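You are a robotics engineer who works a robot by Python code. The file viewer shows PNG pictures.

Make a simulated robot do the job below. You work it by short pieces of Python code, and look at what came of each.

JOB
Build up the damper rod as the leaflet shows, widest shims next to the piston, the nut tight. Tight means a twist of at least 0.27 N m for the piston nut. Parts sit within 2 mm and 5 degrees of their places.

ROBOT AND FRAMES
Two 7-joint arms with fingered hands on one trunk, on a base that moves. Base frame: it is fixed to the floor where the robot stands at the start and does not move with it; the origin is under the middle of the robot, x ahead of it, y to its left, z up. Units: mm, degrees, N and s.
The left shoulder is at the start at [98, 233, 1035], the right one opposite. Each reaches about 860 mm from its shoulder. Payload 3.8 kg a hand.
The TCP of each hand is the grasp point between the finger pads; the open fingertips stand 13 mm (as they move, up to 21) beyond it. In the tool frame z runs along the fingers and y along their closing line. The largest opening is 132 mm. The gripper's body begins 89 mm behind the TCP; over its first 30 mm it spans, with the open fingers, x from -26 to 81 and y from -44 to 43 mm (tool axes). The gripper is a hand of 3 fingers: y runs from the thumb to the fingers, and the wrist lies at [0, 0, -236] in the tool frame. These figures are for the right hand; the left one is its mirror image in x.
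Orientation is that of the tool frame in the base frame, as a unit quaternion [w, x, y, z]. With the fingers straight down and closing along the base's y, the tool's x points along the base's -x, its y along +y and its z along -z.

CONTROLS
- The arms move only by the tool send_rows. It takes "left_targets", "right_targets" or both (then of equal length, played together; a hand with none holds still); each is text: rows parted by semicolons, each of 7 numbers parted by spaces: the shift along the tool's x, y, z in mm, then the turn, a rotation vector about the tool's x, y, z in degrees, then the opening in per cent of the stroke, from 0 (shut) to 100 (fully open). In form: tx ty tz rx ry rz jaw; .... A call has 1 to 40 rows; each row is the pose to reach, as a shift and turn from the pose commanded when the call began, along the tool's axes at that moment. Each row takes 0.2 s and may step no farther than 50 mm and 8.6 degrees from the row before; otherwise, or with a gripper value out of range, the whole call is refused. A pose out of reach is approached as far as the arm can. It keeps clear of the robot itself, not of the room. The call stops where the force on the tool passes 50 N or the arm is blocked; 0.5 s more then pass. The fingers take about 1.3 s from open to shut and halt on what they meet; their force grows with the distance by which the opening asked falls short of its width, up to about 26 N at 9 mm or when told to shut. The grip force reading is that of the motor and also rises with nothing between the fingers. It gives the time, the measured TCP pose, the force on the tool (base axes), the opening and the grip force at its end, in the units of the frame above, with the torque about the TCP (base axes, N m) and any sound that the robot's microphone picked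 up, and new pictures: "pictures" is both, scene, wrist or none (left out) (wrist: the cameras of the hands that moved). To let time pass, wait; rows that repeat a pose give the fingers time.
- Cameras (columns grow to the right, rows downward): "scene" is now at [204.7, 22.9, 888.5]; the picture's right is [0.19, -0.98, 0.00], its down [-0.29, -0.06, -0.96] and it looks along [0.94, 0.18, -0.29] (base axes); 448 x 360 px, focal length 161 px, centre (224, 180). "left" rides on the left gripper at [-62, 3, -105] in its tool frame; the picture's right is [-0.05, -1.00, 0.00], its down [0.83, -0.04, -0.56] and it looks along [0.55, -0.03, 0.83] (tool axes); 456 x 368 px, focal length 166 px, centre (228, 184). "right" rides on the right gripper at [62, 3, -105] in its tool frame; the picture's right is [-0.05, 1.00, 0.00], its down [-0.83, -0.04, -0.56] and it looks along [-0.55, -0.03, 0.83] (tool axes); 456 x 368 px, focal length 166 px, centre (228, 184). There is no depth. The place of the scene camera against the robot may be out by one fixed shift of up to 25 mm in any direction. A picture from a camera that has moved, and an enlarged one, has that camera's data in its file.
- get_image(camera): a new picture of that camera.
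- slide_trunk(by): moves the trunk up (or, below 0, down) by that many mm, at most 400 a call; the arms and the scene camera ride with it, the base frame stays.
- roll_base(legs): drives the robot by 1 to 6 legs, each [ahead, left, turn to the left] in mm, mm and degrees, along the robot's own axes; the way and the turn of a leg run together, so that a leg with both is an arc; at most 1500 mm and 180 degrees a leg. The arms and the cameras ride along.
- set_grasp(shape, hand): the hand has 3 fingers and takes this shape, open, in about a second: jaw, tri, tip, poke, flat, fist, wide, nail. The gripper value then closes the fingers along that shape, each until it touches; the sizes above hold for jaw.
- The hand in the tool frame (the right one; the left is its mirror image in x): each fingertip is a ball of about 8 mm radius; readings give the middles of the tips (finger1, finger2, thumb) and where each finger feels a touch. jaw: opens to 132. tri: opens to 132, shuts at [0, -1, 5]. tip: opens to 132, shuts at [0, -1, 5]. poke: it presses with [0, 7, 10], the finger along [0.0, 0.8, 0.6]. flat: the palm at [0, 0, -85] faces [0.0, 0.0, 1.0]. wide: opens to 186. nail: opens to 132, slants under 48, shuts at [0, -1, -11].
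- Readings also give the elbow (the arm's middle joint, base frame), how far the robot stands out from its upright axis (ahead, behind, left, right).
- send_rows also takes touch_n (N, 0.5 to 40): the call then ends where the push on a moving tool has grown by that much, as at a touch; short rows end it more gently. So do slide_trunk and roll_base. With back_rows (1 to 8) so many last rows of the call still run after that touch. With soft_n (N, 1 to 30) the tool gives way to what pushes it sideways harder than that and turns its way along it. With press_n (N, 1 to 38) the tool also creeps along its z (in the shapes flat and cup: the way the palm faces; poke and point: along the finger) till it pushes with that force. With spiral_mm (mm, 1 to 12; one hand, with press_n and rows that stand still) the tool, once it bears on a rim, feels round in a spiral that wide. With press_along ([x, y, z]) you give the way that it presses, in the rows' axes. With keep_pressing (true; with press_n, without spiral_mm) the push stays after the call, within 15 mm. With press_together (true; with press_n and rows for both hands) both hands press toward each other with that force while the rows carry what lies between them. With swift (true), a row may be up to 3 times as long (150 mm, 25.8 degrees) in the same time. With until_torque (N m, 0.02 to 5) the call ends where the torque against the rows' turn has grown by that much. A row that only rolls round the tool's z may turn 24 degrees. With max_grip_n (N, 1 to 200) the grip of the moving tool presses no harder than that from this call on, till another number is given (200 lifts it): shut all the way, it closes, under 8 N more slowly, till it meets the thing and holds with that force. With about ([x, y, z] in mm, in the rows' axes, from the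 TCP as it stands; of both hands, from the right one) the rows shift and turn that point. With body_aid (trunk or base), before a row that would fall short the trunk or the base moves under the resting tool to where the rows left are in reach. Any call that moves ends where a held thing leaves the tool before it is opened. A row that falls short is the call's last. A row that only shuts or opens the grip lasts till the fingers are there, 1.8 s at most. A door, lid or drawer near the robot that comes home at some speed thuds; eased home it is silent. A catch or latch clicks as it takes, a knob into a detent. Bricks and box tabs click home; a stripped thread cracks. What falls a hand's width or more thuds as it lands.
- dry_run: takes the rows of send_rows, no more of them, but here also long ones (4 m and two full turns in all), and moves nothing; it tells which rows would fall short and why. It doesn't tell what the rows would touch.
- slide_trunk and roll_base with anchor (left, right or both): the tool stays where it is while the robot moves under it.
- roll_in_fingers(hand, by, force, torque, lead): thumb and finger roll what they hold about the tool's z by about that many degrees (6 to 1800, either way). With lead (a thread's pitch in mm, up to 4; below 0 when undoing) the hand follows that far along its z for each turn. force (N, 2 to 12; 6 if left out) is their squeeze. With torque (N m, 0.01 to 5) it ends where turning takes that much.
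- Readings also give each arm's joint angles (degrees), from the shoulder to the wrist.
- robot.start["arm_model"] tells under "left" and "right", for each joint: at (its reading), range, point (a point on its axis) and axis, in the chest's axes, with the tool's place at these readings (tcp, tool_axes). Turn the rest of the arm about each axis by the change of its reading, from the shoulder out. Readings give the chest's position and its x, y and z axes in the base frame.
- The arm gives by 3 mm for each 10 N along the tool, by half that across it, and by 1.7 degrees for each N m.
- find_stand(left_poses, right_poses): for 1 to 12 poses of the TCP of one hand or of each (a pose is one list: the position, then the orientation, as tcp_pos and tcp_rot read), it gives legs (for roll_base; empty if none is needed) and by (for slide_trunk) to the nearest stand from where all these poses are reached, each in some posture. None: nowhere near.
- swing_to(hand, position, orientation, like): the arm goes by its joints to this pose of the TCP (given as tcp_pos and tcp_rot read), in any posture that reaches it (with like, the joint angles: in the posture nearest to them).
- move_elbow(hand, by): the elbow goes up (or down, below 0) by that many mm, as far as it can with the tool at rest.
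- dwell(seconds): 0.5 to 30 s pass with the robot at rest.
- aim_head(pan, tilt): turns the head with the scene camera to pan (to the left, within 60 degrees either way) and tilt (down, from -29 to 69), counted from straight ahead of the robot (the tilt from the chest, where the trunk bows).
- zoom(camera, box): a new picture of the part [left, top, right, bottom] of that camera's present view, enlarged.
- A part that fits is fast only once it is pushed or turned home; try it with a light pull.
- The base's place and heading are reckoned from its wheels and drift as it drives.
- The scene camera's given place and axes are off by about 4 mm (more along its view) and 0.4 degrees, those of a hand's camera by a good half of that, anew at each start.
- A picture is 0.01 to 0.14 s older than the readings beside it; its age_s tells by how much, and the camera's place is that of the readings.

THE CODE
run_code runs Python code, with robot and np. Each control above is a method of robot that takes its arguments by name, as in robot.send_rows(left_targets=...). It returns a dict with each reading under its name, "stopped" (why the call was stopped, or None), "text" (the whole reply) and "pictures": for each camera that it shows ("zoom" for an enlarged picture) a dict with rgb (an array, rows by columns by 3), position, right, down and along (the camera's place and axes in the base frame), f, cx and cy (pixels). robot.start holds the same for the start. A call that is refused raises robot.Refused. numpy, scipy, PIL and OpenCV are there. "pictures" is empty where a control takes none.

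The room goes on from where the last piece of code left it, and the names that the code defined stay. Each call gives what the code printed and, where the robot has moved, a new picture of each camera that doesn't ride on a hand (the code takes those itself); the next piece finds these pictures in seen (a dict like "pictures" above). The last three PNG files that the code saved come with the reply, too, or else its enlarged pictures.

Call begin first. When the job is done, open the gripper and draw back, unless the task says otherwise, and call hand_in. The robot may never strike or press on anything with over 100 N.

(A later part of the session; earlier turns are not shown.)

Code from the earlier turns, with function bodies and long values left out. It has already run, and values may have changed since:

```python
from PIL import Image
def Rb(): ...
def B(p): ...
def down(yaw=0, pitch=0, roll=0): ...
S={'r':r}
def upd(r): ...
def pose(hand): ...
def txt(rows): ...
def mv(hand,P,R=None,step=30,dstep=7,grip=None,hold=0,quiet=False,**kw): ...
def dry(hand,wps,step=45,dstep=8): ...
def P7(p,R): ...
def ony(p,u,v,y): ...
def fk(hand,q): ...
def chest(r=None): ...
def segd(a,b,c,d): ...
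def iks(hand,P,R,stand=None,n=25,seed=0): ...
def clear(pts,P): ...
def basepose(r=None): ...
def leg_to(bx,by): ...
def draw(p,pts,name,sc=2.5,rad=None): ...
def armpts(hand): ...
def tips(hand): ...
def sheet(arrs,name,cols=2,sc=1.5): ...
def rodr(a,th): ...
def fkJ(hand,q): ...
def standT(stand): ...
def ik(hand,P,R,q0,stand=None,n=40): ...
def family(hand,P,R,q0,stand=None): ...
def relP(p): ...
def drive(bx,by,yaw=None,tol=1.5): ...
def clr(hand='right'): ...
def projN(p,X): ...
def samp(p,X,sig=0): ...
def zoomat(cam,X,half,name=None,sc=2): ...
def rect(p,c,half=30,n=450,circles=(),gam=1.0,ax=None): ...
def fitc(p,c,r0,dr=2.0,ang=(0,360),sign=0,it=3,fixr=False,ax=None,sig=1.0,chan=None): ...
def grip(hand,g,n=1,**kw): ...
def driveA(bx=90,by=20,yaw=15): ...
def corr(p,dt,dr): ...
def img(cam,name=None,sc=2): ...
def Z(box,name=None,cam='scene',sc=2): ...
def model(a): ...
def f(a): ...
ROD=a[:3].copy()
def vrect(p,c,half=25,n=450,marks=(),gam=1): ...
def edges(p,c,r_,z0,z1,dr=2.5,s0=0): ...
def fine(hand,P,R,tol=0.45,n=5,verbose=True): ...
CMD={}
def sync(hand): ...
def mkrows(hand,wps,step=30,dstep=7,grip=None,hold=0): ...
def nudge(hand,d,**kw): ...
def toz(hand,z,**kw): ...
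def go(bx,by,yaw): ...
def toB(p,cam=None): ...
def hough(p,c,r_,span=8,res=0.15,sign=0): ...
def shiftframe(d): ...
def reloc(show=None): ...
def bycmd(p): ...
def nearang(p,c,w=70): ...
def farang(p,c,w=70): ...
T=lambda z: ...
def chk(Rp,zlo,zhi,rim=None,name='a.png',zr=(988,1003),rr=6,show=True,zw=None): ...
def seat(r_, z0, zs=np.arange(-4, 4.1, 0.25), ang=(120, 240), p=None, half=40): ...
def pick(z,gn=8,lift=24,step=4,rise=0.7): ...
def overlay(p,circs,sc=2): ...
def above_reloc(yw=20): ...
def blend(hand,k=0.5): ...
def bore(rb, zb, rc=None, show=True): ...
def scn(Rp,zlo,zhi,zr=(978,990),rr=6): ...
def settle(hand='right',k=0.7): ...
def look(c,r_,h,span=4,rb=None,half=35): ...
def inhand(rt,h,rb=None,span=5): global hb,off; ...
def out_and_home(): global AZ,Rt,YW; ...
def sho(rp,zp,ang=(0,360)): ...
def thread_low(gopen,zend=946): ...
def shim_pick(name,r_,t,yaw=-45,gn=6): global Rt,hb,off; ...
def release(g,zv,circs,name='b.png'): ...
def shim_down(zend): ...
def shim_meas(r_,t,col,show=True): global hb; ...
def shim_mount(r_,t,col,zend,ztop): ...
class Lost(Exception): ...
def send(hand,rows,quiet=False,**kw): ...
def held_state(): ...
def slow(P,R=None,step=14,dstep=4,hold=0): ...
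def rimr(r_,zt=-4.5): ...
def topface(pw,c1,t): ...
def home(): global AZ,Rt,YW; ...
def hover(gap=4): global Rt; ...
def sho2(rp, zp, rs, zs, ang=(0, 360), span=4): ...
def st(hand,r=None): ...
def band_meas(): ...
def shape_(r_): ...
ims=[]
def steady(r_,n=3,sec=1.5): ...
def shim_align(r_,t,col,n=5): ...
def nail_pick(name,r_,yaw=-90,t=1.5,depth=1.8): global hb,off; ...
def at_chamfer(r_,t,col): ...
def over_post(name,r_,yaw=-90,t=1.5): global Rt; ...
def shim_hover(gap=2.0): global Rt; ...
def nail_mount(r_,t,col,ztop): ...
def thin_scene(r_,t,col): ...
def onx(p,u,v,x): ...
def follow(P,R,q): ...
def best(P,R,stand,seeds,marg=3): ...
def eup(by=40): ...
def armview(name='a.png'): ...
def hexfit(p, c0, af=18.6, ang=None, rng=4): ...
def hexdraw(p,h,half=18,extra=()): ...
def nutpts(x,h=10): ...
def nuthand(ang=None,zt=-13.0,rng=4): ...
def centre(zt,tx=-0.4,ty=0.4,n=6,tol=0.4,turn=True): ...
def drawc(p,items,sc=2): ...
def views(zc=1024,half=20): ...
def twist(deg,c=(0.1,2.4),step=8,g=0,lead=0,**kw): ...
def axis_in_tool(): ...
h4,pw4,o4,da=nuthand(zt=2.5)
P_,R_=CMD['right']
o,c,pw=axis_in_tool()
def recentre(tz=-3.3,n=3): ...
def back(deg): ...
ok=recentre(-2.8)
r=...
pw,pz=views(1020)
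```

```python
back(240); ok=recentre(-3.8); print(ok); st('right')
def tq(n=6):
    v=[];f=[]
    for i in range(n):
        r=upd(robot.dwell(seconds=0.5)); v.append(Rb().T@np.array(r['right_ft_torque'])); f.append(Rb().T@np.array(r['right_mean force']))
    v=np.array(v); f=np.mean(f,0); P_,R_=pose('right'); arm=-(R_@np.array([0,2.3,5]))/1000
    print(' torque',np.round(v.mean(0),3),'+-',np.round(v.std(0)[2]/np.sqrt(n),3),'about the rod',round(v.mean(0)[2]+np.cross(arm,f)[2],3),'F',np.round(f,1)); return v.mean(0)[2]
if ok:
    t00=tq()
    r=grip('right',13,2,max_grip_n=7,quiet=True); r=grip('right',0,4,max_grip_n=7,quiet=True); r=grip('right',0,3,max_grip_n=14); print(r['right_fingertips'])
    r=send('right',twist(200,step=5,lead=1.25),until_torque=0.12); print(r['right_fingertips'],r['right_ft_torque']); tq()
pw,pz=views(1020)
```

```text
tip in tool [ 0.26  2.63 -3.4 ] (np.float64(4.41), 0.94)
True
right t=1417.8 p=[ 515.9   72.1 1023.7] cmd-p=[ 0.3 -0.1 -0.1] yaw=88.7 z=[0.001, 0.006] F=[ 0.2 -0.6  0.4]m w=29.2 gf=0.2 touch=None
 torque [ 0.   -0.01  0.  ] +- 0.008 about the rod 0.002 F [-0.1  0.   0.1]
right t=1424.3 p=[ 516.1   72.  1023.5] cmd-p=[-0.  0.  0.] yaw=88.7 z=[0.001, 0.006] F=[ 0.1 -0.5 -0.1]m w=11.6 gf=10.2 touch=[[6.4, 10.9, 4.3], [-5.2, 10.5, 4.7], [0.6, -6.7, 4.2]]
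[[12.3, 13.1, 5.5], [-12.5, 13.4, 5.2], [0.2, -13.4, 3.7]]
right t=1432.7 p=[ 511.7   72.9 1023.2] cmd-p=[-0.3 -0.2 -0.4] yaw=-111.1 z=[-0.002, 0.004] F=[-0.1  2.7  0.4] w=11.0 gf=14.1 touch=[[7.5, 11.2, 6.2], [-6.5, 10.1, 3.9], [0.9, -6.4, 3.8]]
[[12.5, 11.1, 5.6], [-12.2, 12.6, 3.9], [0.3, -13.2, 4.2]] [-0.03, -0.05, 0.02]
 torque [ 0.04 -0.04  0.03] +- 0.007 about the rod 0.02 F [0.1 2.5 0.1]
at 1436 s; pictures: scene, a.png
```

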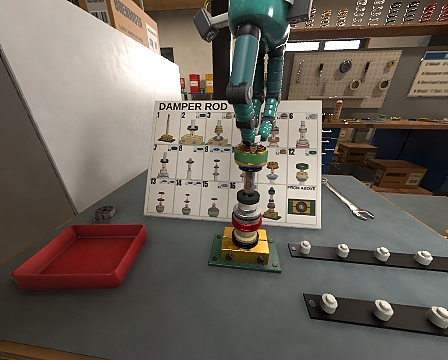

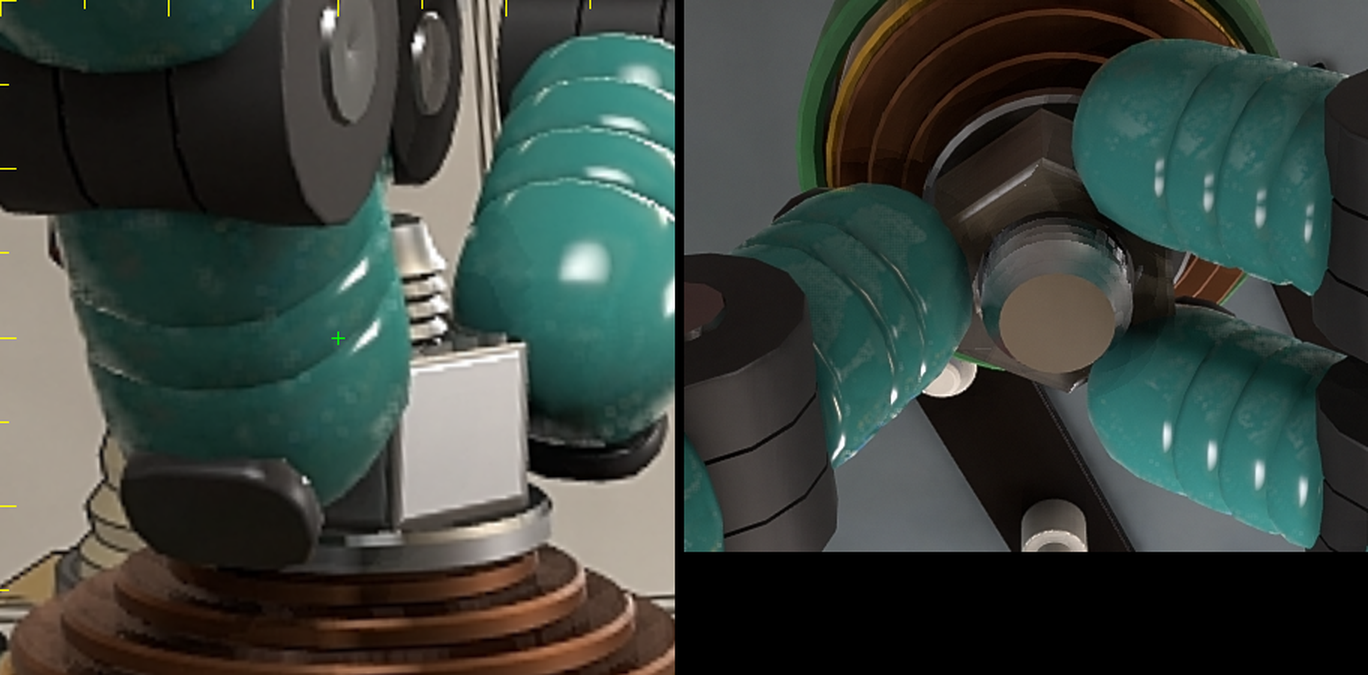

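```python
r=grip('right',22,4,quiet=True)
back(120); 
pz=zoomat('scene',np.r_[ROD[:2],1016],22); v1,el=vrect(pz,np.r_[ROD[:2],1016],17); Image.fromarray(v1).resize((900,900),Image.BICUBIC).save('b.png')
back(60); ok=recentre(-5.0); print(ok); st('right'); h4,pw4,o4,da=nuthand(zt=1.3,rng=3)
sheet([hexdraw(pw4,h4),pw4['rgb']],'a.png',2,1)
```

```text
tip in tool [-1.24  3.51 -4.06] (np.float64(4.46), 0.92)
 tip in tool [ 0.67  2.47 -5.3 ] (np.float64(4.46), 0.91)
 tip in tool [ 0.7   2.54 -5.43] (np.float64(4.45), 0.93)
True
right t=1445.9 p=[ 516.    73.  1021.1] cmd-p=[-0.3 -0.5  0.5] yaw=68.7 z=[0.0, 0.004] F=[-0.1  0.2  0. ]m w=28.8 gf=0.0 touch=None
 nut tool [0.16 2.45 1.3 ] af 18.59 ang 3.0
at 1446 s; pictures: scene, b.png, a.png
```

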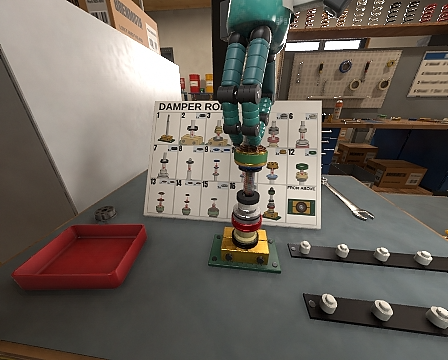

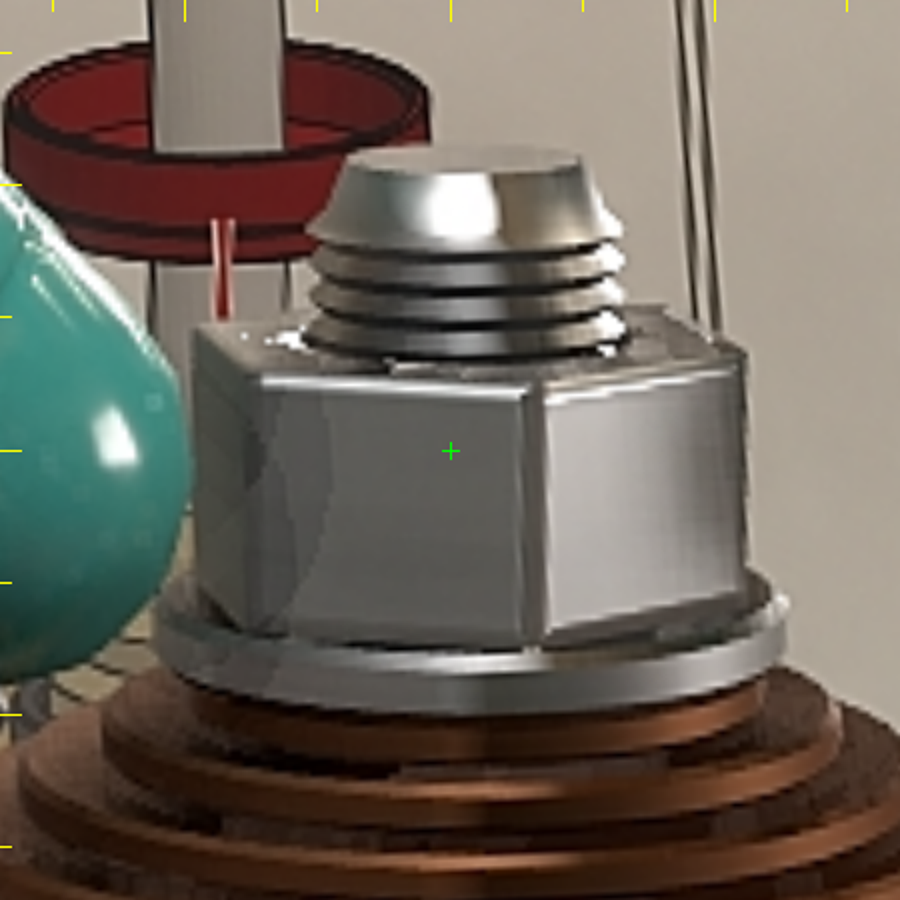

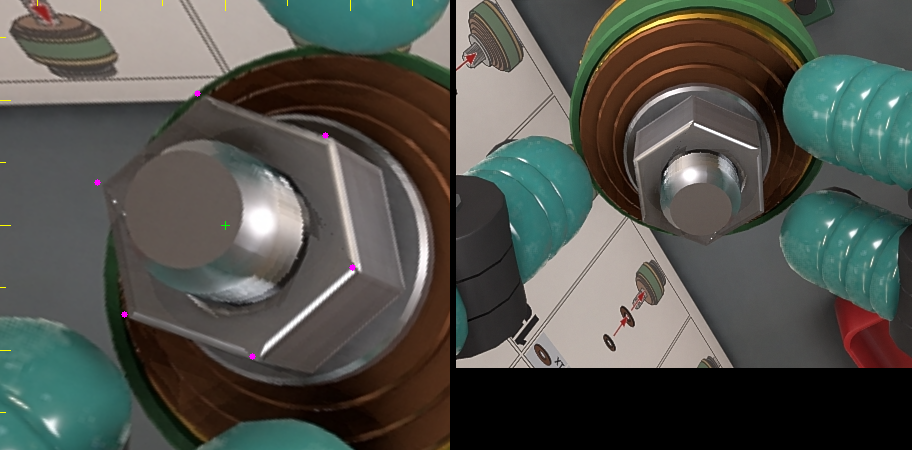

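```python
P_,R_=CMD['right']; nudge('right',R_@[0.4,0,-0.3],hold=2,quiet=True)
r=grip('right',13,2,max_grip_n=7,quiet=True); r=grip('right',0,4,max_grip_n=7,quiet=True); r=grip('right',0,5,max_grip_n=16); print(r['right_fingertips'])
r=send('right',twist(160,step=4,lead=0.6),until_torque=0.12); print(r['right_fingertips'],r['right_ft_torque']); tq()
pw,pz=views(1020)
```

```text
right t=1450.2 p=[ 516.6   70.5 1022. ] cmd-p=[-1.   0.3  0. ] yaw=68.7 z=[-0.002, 0.004] F=[0.1 0.1 0. ]m w=13.0 gf=15.9 touch=[[5.8, 10.9, 5.2], [-7.6, 12.0, 8.5], [0.6, -6.9, 3.0]]
[[11.9, 13.5, 4.1], [-12.1, 13.0, 5.0], [-0.2, -13.7, 3.0]]
right t=1456.5 p=[ 513.6   68.4 1022.4] cmd-p=[0. 0. 0.] yaw=-10.6 z=[-0.004, 0.011] F=[ 0.3 -0.9 -1. ] w=12.5 gf=16.5 touch=[[7.8, 10.7, 10.4], [-7.3, 12.4, 10.3], [0.8, -6.7, 2.9]]
  ! stopped in row 21 (right hand): the torque grew by the amount asked; the commanded pose is now the measured one
[[12.4, 12.6, 3.0], [-12.6, 13.5, 5.0], [-0.2, -13.7, 3.0]] [0.0, -0.07, 0.12]
 torque [0.07 0.05 0.06] +- 0.006 about the rod 0.064 F [ 0.4 -0.3  0.1]
at 1460 s; pictures: scene, a.png
```

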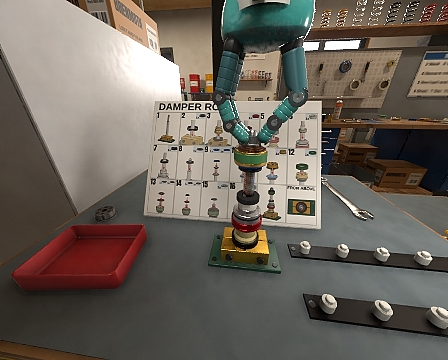

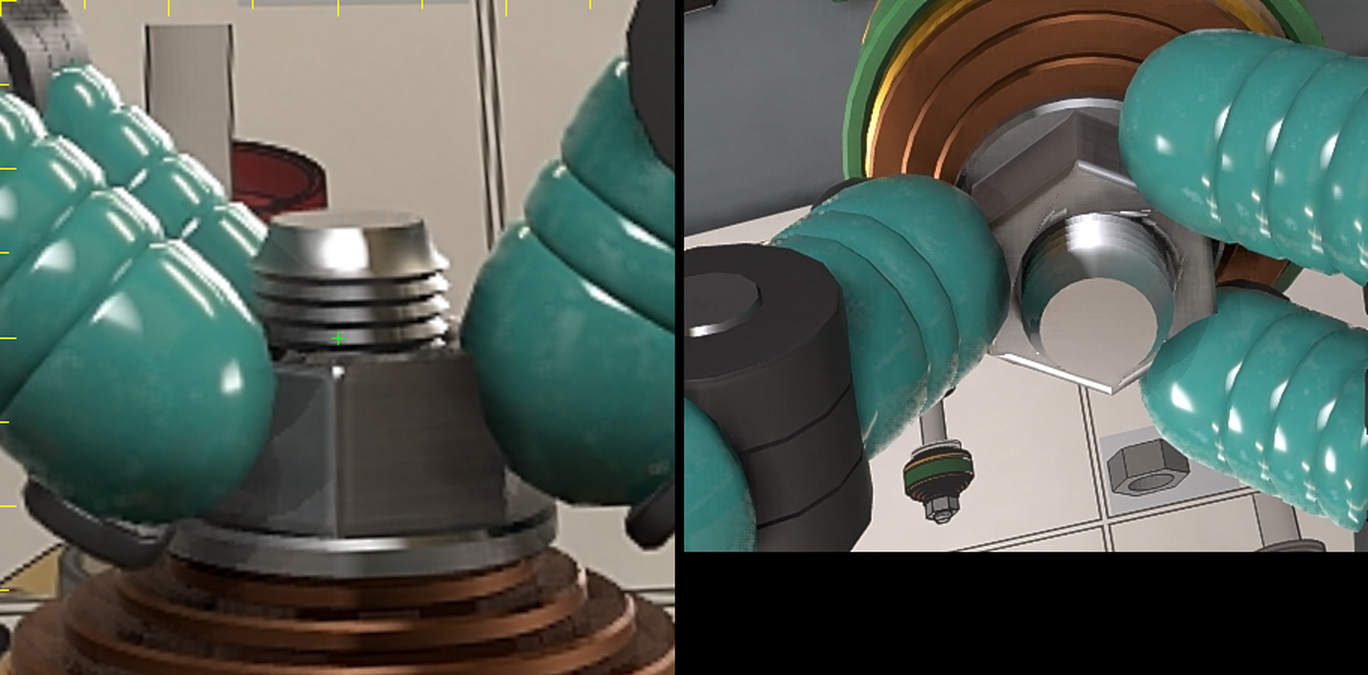

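```python
def nutang():
    # corner angle of the nut in the bench frame, from the near corner of its top face and the rod's tip
    P_,R_=CMD['right']; pw=bycmd(zoomat('right',np.r_[(P_+R_@[0,2,0])[:2],1020.2],20)); return pw
r=grip('right',0,6,max_grip_n=24); print(r['right_fingertips']); tq(4)
ims=[rect(nutang(),np.r_[ROD[:2],1020.2],15)]
for i in range(4):
    r=send('right',twist(4,step=1)+[twist(4,step=1)[-1]],until_torque=0.25); t_=tq(4); print(r['right_fingertips'])
    ims.append(rect(nutang(),np.r_[ROD[:2],1020.2],15))
    if t_>0.33 or r['stopped']: break
sheet(ims,'a.png',3,0.9)
```

```text
right t=1462.2 p=[ 511.7   70.4 1038.2] cmd-p=[0. 0. 0.] yaw=-10.5 z=[0.012, 0.011] F=[ 0.5 -0.3 -1. ]m w=4.3 gf=23.6 touch=None
  ! stopped in row 6 (right hand): the held thing left the tool; the commanded pose is now the measured one
Traceback (most recent call last):
  File "code201", line 4, in <module>
    r=grip('right',0,6,max_grip_n=24); print(r['right_fingertips']); tq(4)
  File "code36", line 5, in grip
    return send(hand,[[0,0,0,0,0,0,g]]*n,**kw)
  File "code94", line 6, in send
    if r['stopped'] and 'left the tool' in r['stopped']: raise Lost(r['stopped'])
                                                         ^^^^^^^^^^^^^^^^^^^^^^^^
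Lost: stopped in row 6 (right hand): the held thing left the tool; the commanded pose is now the measured one
at 1462 s; pictures: scene
```

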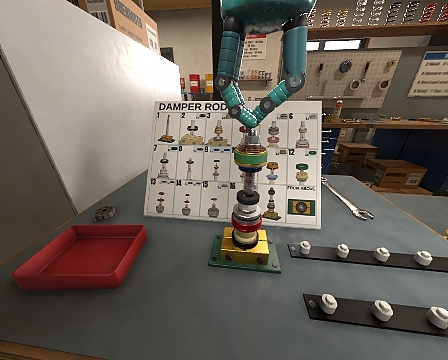

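```python
sync('right'); r=grip('right',22,5,max_grip_n=7)
pw,pz=views(1015,24); o,c,pw=axis_in_tool(); h4,pw4,o4,da=nuthand(zt=o[2]+6.7,rng=3); print(h4)
Image.fromarray(hexdraw(pw4,h4)).save('b.png')
```

```text
right t=1463.7 p=[ 511.9   70.4 1037.9] cmd-p=[-0.2  0.   0.3] yaw=-10.5 z=[0.012, 0.011] F=[-0.1  0.  -0. ]m w=28.8 gf=0.1 touch=None
 tip in tool [-1.87  2.85 11.14] (np.float64(4.77), 0.91)
 nut tool [-1.27  2.83 17.88] af 18.76 ang 5.0
(array([ 513.73,   73.12, 1020.25]), np.float64(18.761718712578677), np.float64(54.51856205187078))
at 1464 s; pictures: scene, a.png, b.png
```

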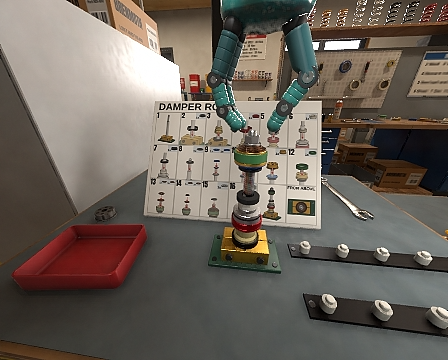

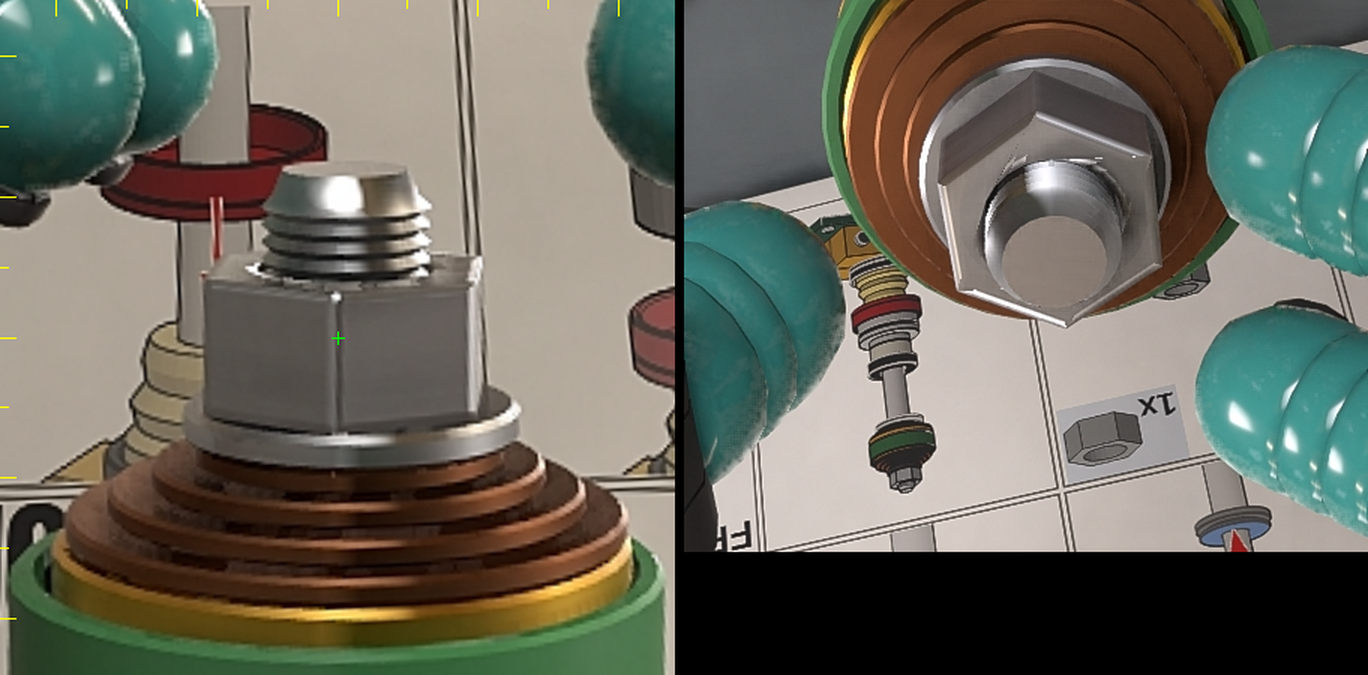

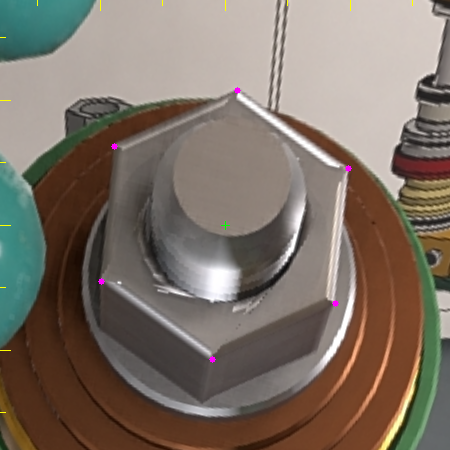

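```python
Rt=down(-5.5); C=h4[0].copy()
r=mv('right',np.r_[(C-Rt@[0,2.3,0])[:2],1026],Rt,step=4,hold=3,touch_n=3)
r=toz('right',1020.5,step=2,hold=3,touch_n=2.5); settle(k=0.5)
for i in range(3):
    h4,pw4,o4,da=nuthand(zt=CMD['right'][0][2]-1019.9,rng=3); P_,R_=CMD['right']; e=o4-[-0.2,2.3,0]; e[2]=P_[2]-1020.4; print(e,pose('right')[0])
    if np.abs(e).max()<0.55 or i==2: break
    nudge('right',R_@e*0.8,hold=3,quiet=True)
pw,pz=views(1018)
```

```text
right t=1465.3 p=[ 514.4   70.3 1034.8] cmd-p=[-0.9  0.6 -8.8] yaw=-5.6 z=[0.013, 0.007] F=[-0.1 -0.2 -0.3]m w=28.8 gf=0.0 touch=None
right t=1467.1 p=[ 513.5   71.2 1025. ] cmd-p=[ 0.4 -0.6 -4.5] yaw=-5.6 z=[0.013, 0.007] F=[-0.2  0.  -0.3]m w=28.8 gf=0.0 touch=None
 nut tool [0.77 2.63 3.76] af 17.71 ang 0.2
[0.97 0.33 3.25] [ 513.47   71.3  1025.  ]
 nut tool [-0.27  2.85  2.3 ] af 18.41 ang -2.8
[-0.07  0.55  1.79] [ 512.3    71.02 1023.9 ]
 nut tool [-1.03  1.76  1.78] af 18.47 ang -1.5
[-0.83 -0.54  1.26] [ 513.38   71.9  1023.  ]
at 1469 s; pictures: scene, a.png
```

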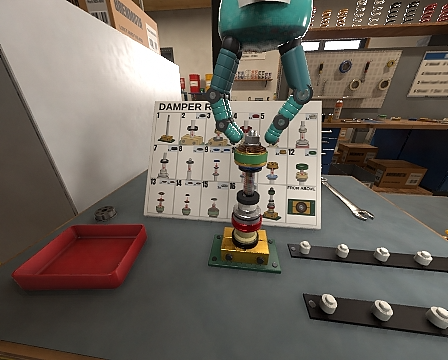

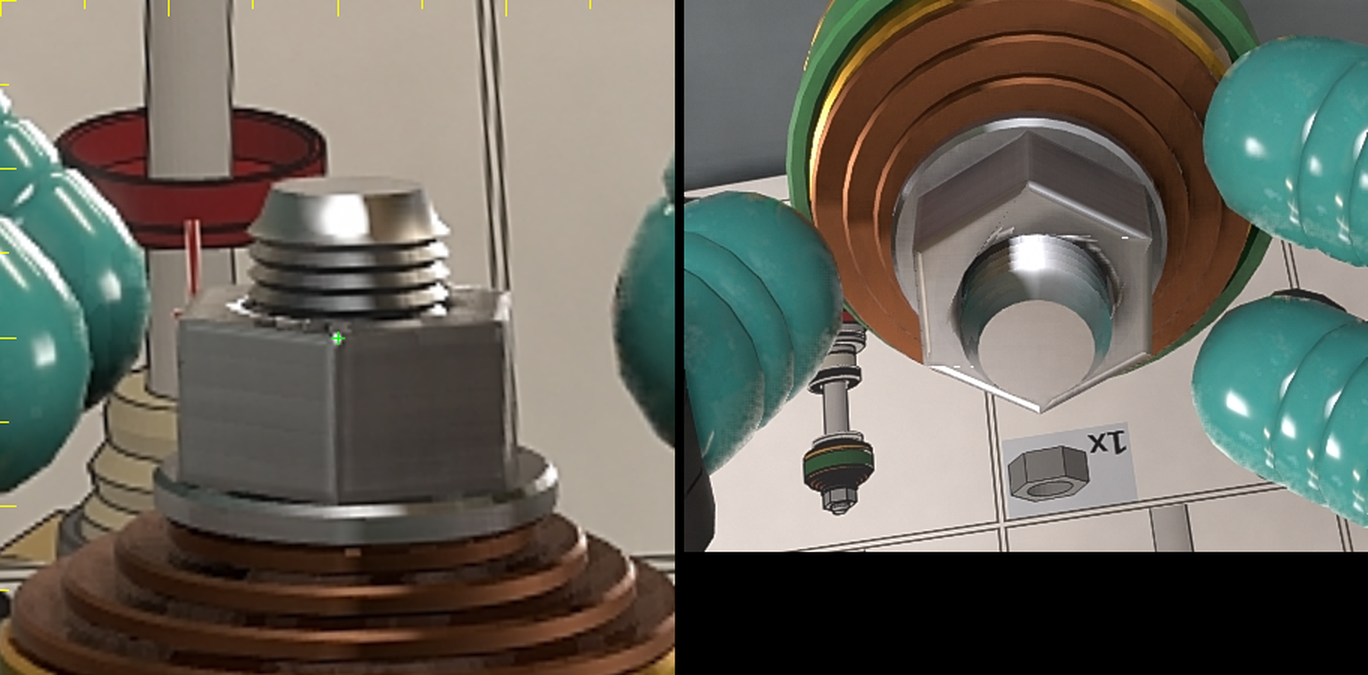

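```python
upd(robot.dwell(seconds=1.5)); sync('right'); st('right')
for i in range(3):
    dz=1020.3-pose('right')[0][2]
    if abs(dz)<0.5: break
    nudge('right',(0,0,dz),step=1,hold=4,touch_n=2.5); upd(robot.dwell(seconds=1.0)); sync('right'); st('right')
o,c,pw=axis_in_tool(); h4,pw4,o4,da=nuthand(zt=0.5,rng=3)
pw,pz=views(1018)
```

```text
right t=1470.9 p=[ 513.4   71.8 1023.1] cmd-p=[0. 0. 0.] yaw=-5.6 z=[0.013, 0.007] F=[ 0.  -0.1 -0. ]m w=28.8 gf=0.0 touch=None
right t=1472.5 p=[ 512.9   71.1 1020.5] cmd-p=[ 0.5  0.7 -0.2] yaw=-5.6 z=[0.013, 0.007] F=[ 0.2  0.1 -0.5]m w=28.8 gf=0.0 touch=None
right t=1473.5 p=[ 512.9   71.1 1020.6] cmd-p=[0. 0. 0.] yaw=-5.6 z=[0.013, 0.007] F=[ 0.3  0.1 -0.1]m w=28.8 gf=0.1 touch=None
 tip in tool [-1.91  1.66 -6.36] (np.float64(4.7), 0.82)
 nut tool [-1.5   1.88  0.53] af 18.64 ang -1.2
at 1474 s; pictures: scene, a.png
```

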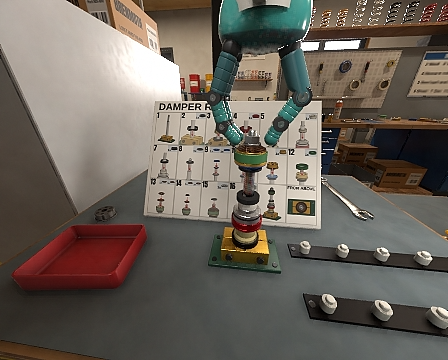

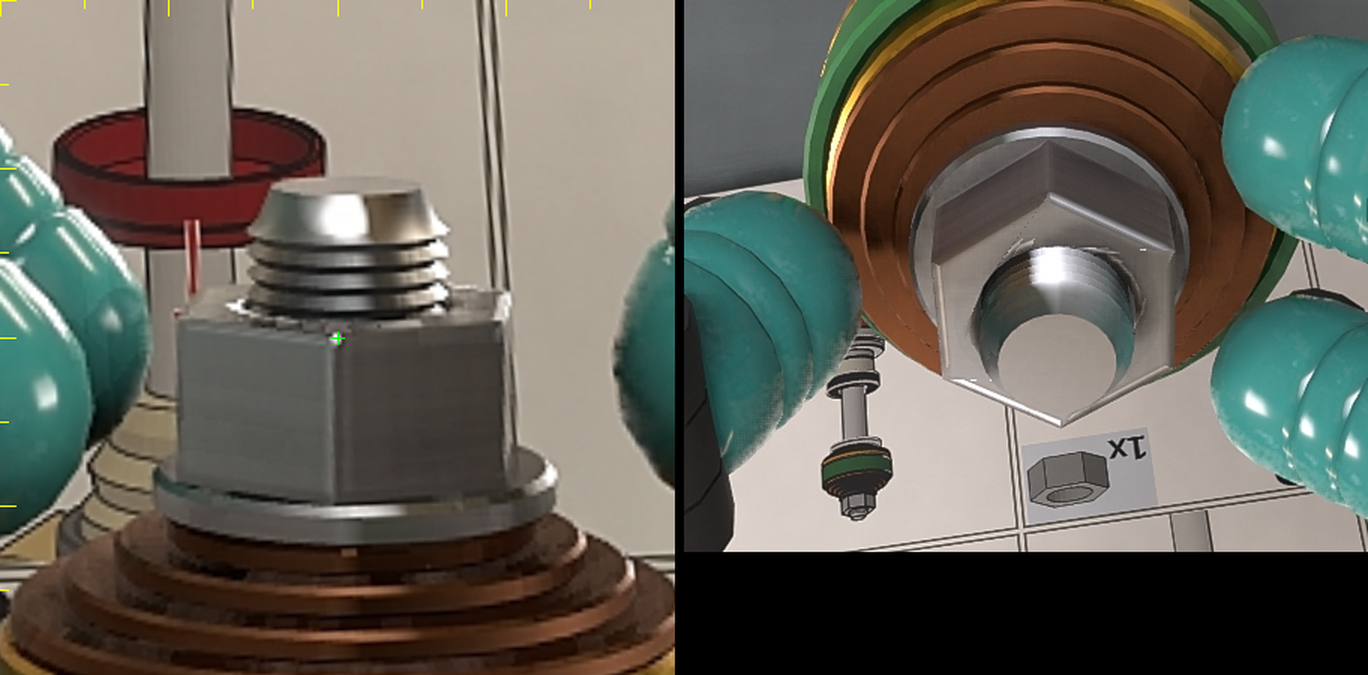

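```python
P_,R_=CMD['right']; nudge('right',R_@[-1.3,-0.3,0.5],hold=4); h4,pw4,o4,da=nuthand(zt=0.3,rng=3)
r=grip('right',13,2,max_grip_n=7,quiet=True); r=grip('right',0,4,max_grip_n=7); print(r['right_fingertips'])
r=grip('right',0,6,max_grip_n=16); print(r['right_fingertips']); tq(4)
pw,pz=views(1018)
```

```text
right t=1474.6 p=[ 515.8   71.5 1018.8] cmd-p=[-1.6 -0.9  1.3] yaw=-5.6 z=[0.013, 0.007] F=[ 0.3 -0.1  0.1]m w=28.8 gf=0.0 touch=None
 nut tool [-0.04  2.25  0.32] af 18.41 ang 0.1
right t=1477.7 p=[ 514.2   70.5 1021.5] cmd-p=[ 0.9  0.7 -2. ] yaw=-5.6 z=[0.013, 0.007] F=[-0.9 -1.9  2.9]m w=8.3 gf=6.9 touch=[[7.9, 8.1, 9.8], [-8.6, 8.7, 12.3], [0.3, -7.7, 2.3]]
[[12.2, 8.9, 3.1], [-12.1, 10.1, 4.2], [0.8, -10.6, 2.7]]
right t=1479.1 p=[ 514.    70.5 1021.6] cmd-p=[ 1.   0.6 -2.1] yaw=-5.5 z=[0.013, 0.01] F=[-1.2 -2.5  4.3]m w=7.0 gf=16.3 touch=[[7.9, 8.0, 10.8], [-9.3, 7.9, 11.7], [0.3, -6.2, 3.5]]
[[12.2, 8.9, 3.1], [-12.1, 10.1, 4.2], [-0.2, -9.2, 3.9]]
 torque [ 0.11 -0.01  0.04] +- 0.007 about the rod 0.04 F [-1.5 -2.3  4.4]
at 1481 s; pictures: scene, a.png
```

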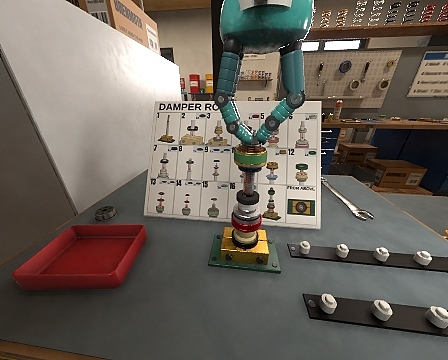

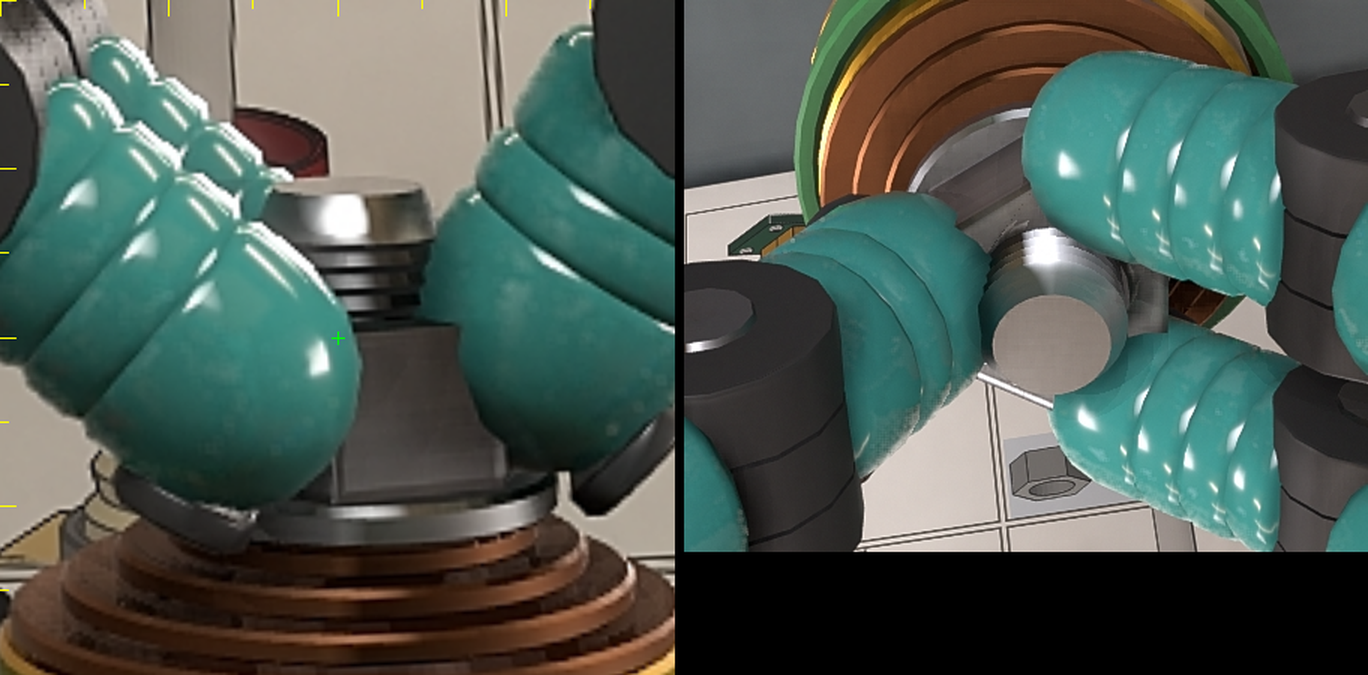

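```python
r=grip('right',22,5,max_grip_n=5); upd(robot.dwell(seconds=1.0)); sync('right'); st('right')
def setz(z,n=4,xy=None):
    for i in range(n):
        P_=pose('right')[0]; d=np.r_[(0,0) if xy is None else np.array(xy)-P_[:2],z-P_[2]]
        if np.abs(d).max()<0.55: break
        nudge('right',d*0.8,step=1,hold=4,quiet=True,touch_n=2.5); upd(robot.dwell(seconds=0.8)); sync('right')
    st('right')
setz(1021.0)
h4,pw4,o4,da=nuthand(zt=1.1,rng=3); print(h4)
pw,pz=views(1018)
```

```text
right t=1483.5 p=[ 514.    70.5 1021.7] cmd-p=[ 1.   0.6 -2.2] yaw=-5.5 z=[0.015, 0.009] F=[-0.2 -0.7  0.4]m w=27.7 gf=0.0 touch=None
right t=1484.5 p=[ 514.1   70.4 1021.7] cmd-p=[0. 0. 0.] yaw=-5.6 z=[0.015, 0.009] F=[-0.2  0.  -0.1]m w=27.7 gf=0.0 touch=None
right t=1489.1 p=[ 513.4   71.5 1021.5] cmd-p=[0. 0. 0.] yaw=-5.5 z=[0.013, 0.01] F=[ 0.  -0.2 -0.1]m w=27.7 gf=0.0 touch=None
 nut tool [-0.54  2.3   1.13] af 18.28 ang 0.5
(array([ 514.18,   73.74, 1020.4 ]), np.float64(18.278059654723904), np.float64(-4.96881677796118))
at 1489 s; pictures: scene, a.png
```

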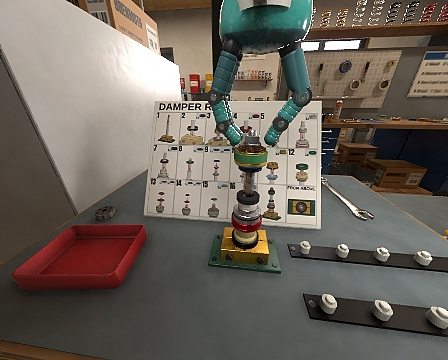

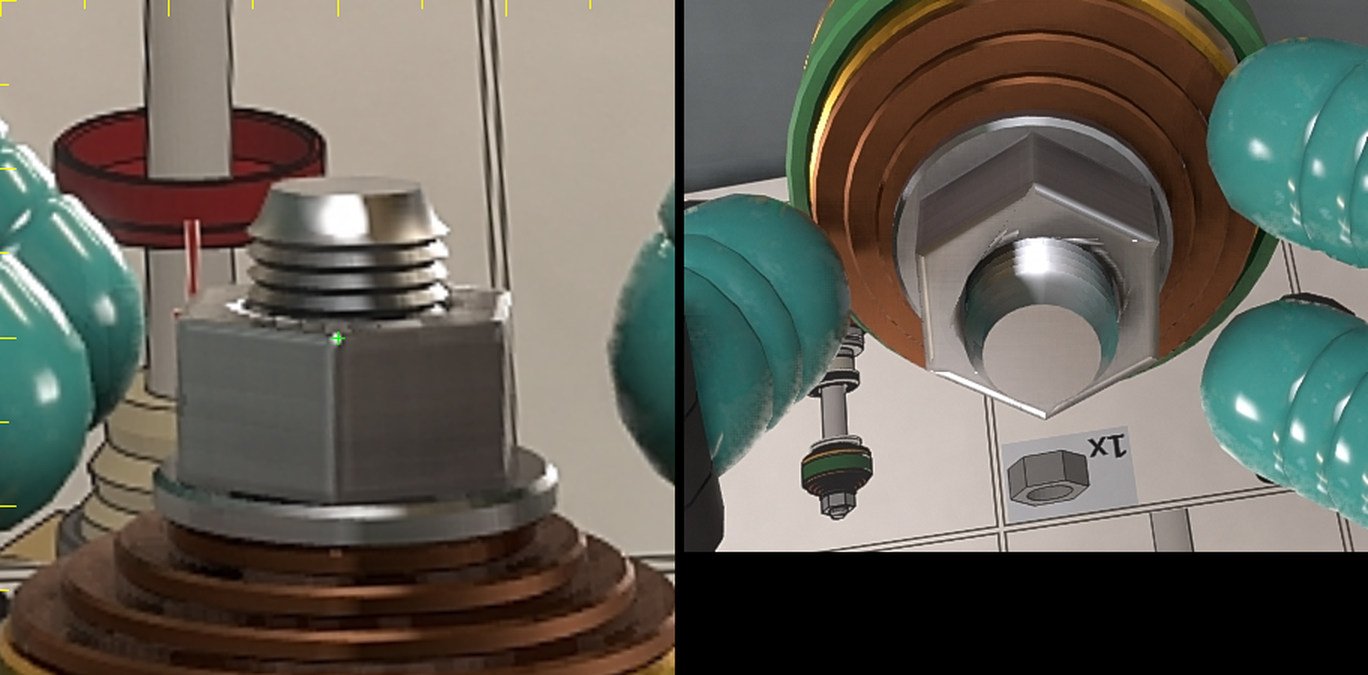

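```python
r=grip('right',13,3,max_grip_n=5); print(r['right_fingertips'])
r=grip('right',0,5,max_grip_n=5); print(r['right_fingertips'])
r=upd(robot.dwell(seconds=1.5)); st('right'); print(r['right_fingertips'])
pw,pz=views(1018)
```

```text
right t=1490.1 p=[ 513.4   71.5 1021.5] cmd-p=[0. 0. 0.] yaw=-5.5 z=[0.013, 0.01] F=[-0.3 -0.1  0.3]m w=17.1 gf=0.1 touch=None
[[12.2, 16.4, 5.0], [-11.8, 17.5, 6.1], [-0.1, -17.7, 4.3]]
right t=1491.8 p=[ 513.2   71.5 1022. ] cmd-p=[ 0.2 -0.  -0.5] yaw=-5.5 z=[0.013, 0.01] F=[-0.3 -0.4  1.9]m w=6.2 gf=3.5 touch=[[8.1, 5.9, 7.0], [-8.9, 8.4, 11.5], [-0.3, -7.9, 4.0]]
[[11.1, 6.2, 3.7], [-12.1, 9.3, 4.7], [0.6, -11.9, 3.3]]
right t=1493.3 p=[ 512.8   71.2 1021.4] cmd-p=[0.6 0.3 0.1] yaw=-5.5 z=[0.014, 0.012] F=[-0.7 -0.2  2.5]m w=3.7 gf=5.1 touch=[[9.0, 3.7, 9.4], [-10.8, 7.0, 10.9], [0.0, -7.8, 4.4]]
[[11.7, 5.4, 5.0], [-12.1, 9.3, 4.7], [0.1, -12.5, 4.0]]
at 1493 s; pictures: scene, a.png
```

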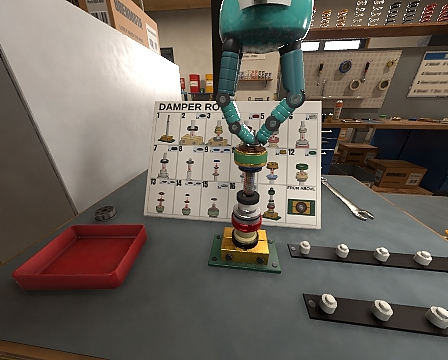

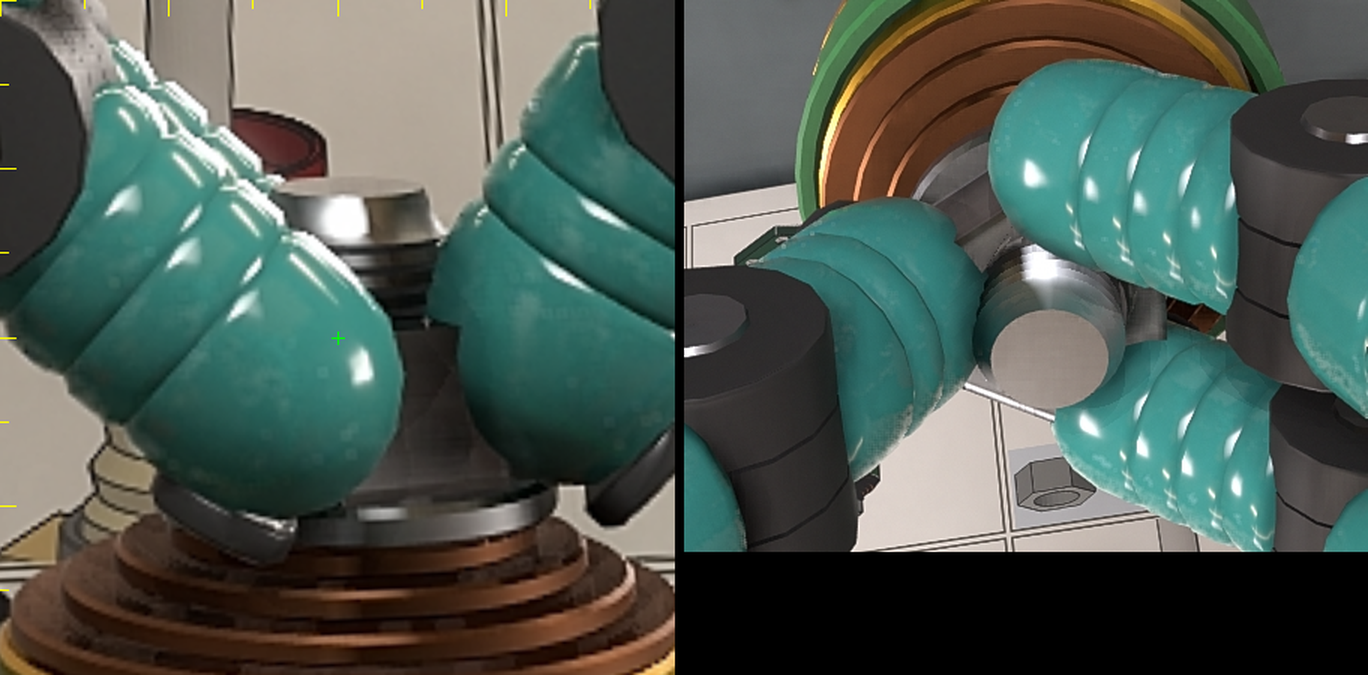

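```python
r=grip('right',22,5,max_grip_n=5); upd(robot.dwell(seconds=1.0)); sync('right')
setz(1023.6,xy=(513.7,71.3))
h4,pw4,o4,da=nuthand(zt=3.6,rng=3); print(h4)
r=grip('right',13,3,max_grip_n=5,quiet=True)
r=grip('right',0,5,max_grip_n=5); print(r['right_fingertips'])
r=upd(robot.dwell(seconds=1.5)); st('right'); print(r['right_fingertips'])
pw,pz=views(1018)
```

```text
right t=1495.3 p=[ 513.    71.8 1020.6] cmd-p=[ 0.4 -0.3  0.9] yaw=-5.6 z=[0.015, 0.009] F=[-0.4 -0.2  0.8]m w=29.4 gf=0.1 touch=None
right t=1505.4 p=[ 515.6   71.  1023.8] cmd-p=[0. 0. 0.] yaw=-5.4 z=[0.015, 0.009] F=[-0.1  0.2  0.1]m w=29.4 gf=0.1 touch=None
 nut tool [0.27 1.83 3.61] af 18.72 ang 1.9
(array([ 515.52,   72.92, 1020.2 ]), np.float64(18.722450851035852), np.float64(-3.455257684117382))
right t=1507.8 p=[ 515.4   70.6 1024. ] cmd-p=[ 0.1  0.2 -0.2] yaw=-5.6 z=[0.013, 0.01] F=[-0.2 -1.5  0.3]m w=16.4 gf=5.0 touch=[[7.5, 10.2, 5.0], [-4.6, 9.5, 5.5], [0.1, -8.3, 5.0]]
[[12.2, 15.3, 3.3], [-11.7, 13.1, 4.1], [-0.2, -15.8, 3.1]]
right t=1509.3 p=[ 515.4   70.6 1024. ] cmd-p=[ 0.1  0.2 -0.2] yaw=-5.5 z=[0.013, 0.01] F=[-0.5 -1.6  0.2]m w=16.4 gf=4.7 touch=[[6.2, 10.1, 4.7], [-5.1, 9.0, 5.3], [0.4, -7.6, 5.6]]
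[[12.2, 15.3, 3.3], [-11.7, 13.1, 4.1], [-0.2, -15.8, 3.1]]
at 1509 s; pictures: scene, a.png
```

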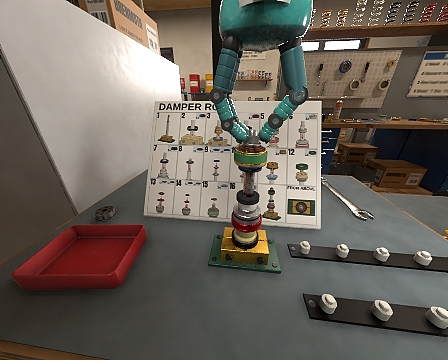

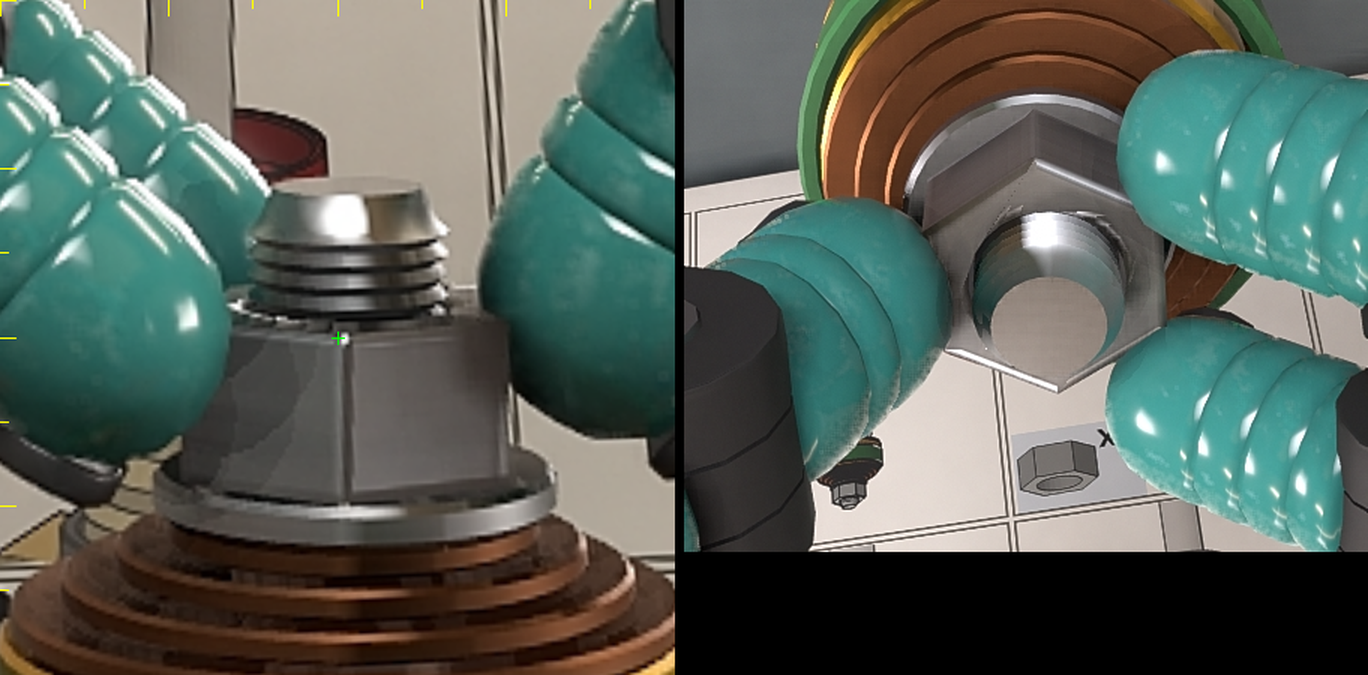

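```python
r=grip('right',22,5,max_grip_n=5,quiet=True); upd(robot.dwell(seconds=1.0)); sync('right')
h4,pw4,o4,da=nuthand(zt=4.0,rng=3); print(h4); C=h4[0].copy()
Rt=down(-1.5,0,2.5); Pt=np.r_[C[:2],1017.4]-Rt@[-0.2,2.3,4.6]; print(Pt)
mv('right',Pt,Rt,step=1.5,dstep=2,hold=4,touch_n=2.5); upd(robot.dwell(seconds=1.0)); sync('right')
r=grip('right',14,3,max_grip_n=5); print(r['right_fingertips']); sync('right')
h4,pw4,o4,da=nuthand(zt=2.0,rng=3)
def balls():
    P_,R_=pose('right'); T_=P_+np.array(S['r']['right_fingertips'])@R_.T; print(' ball heights',np.round(T_[:,2],1)); return T_
balls(); pw,pz=views(1018)
```

```text
nut tool [0.49 1.68 4.01] af 18.15 ang 3.1
(array([ 515.22,   72.67, 1020.1 ]), np.float64(18.153233374502825), np.float64(-2.3380137094338904))
[ 514.96   70.18 1021.9 ]
right t=1513.9 p=[ 514.1   70.6 1021.7] cmd-p=[ 0.8 -0.4  0.2] yaw=-1.8 z=[0.0, 0.037] F=[-0.  -0.1 -0.2]m w=28.8 gf=0.1 touch=None
right t=1516.1 p=[ 514.2   70.5 1021.7] cmd-p=[-0.   0.1  0. ] yaw=-1.8 z=[0.0, 0.037] F=[ 0.2  0.1 -0.1]m w=20.9 gf=0.1 touch=None
[[11.9, 17.4, 5.1], [-12.4, 16.2, 4.9], [0.4, -19.4, 5.1]]
 nut tool [-0.15  1.67  2.06] af 18.76 ang -2.8
 ball heights [1017.3 1017.4 1015.9]
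at 1516 s; pictures: scene, a.png
```

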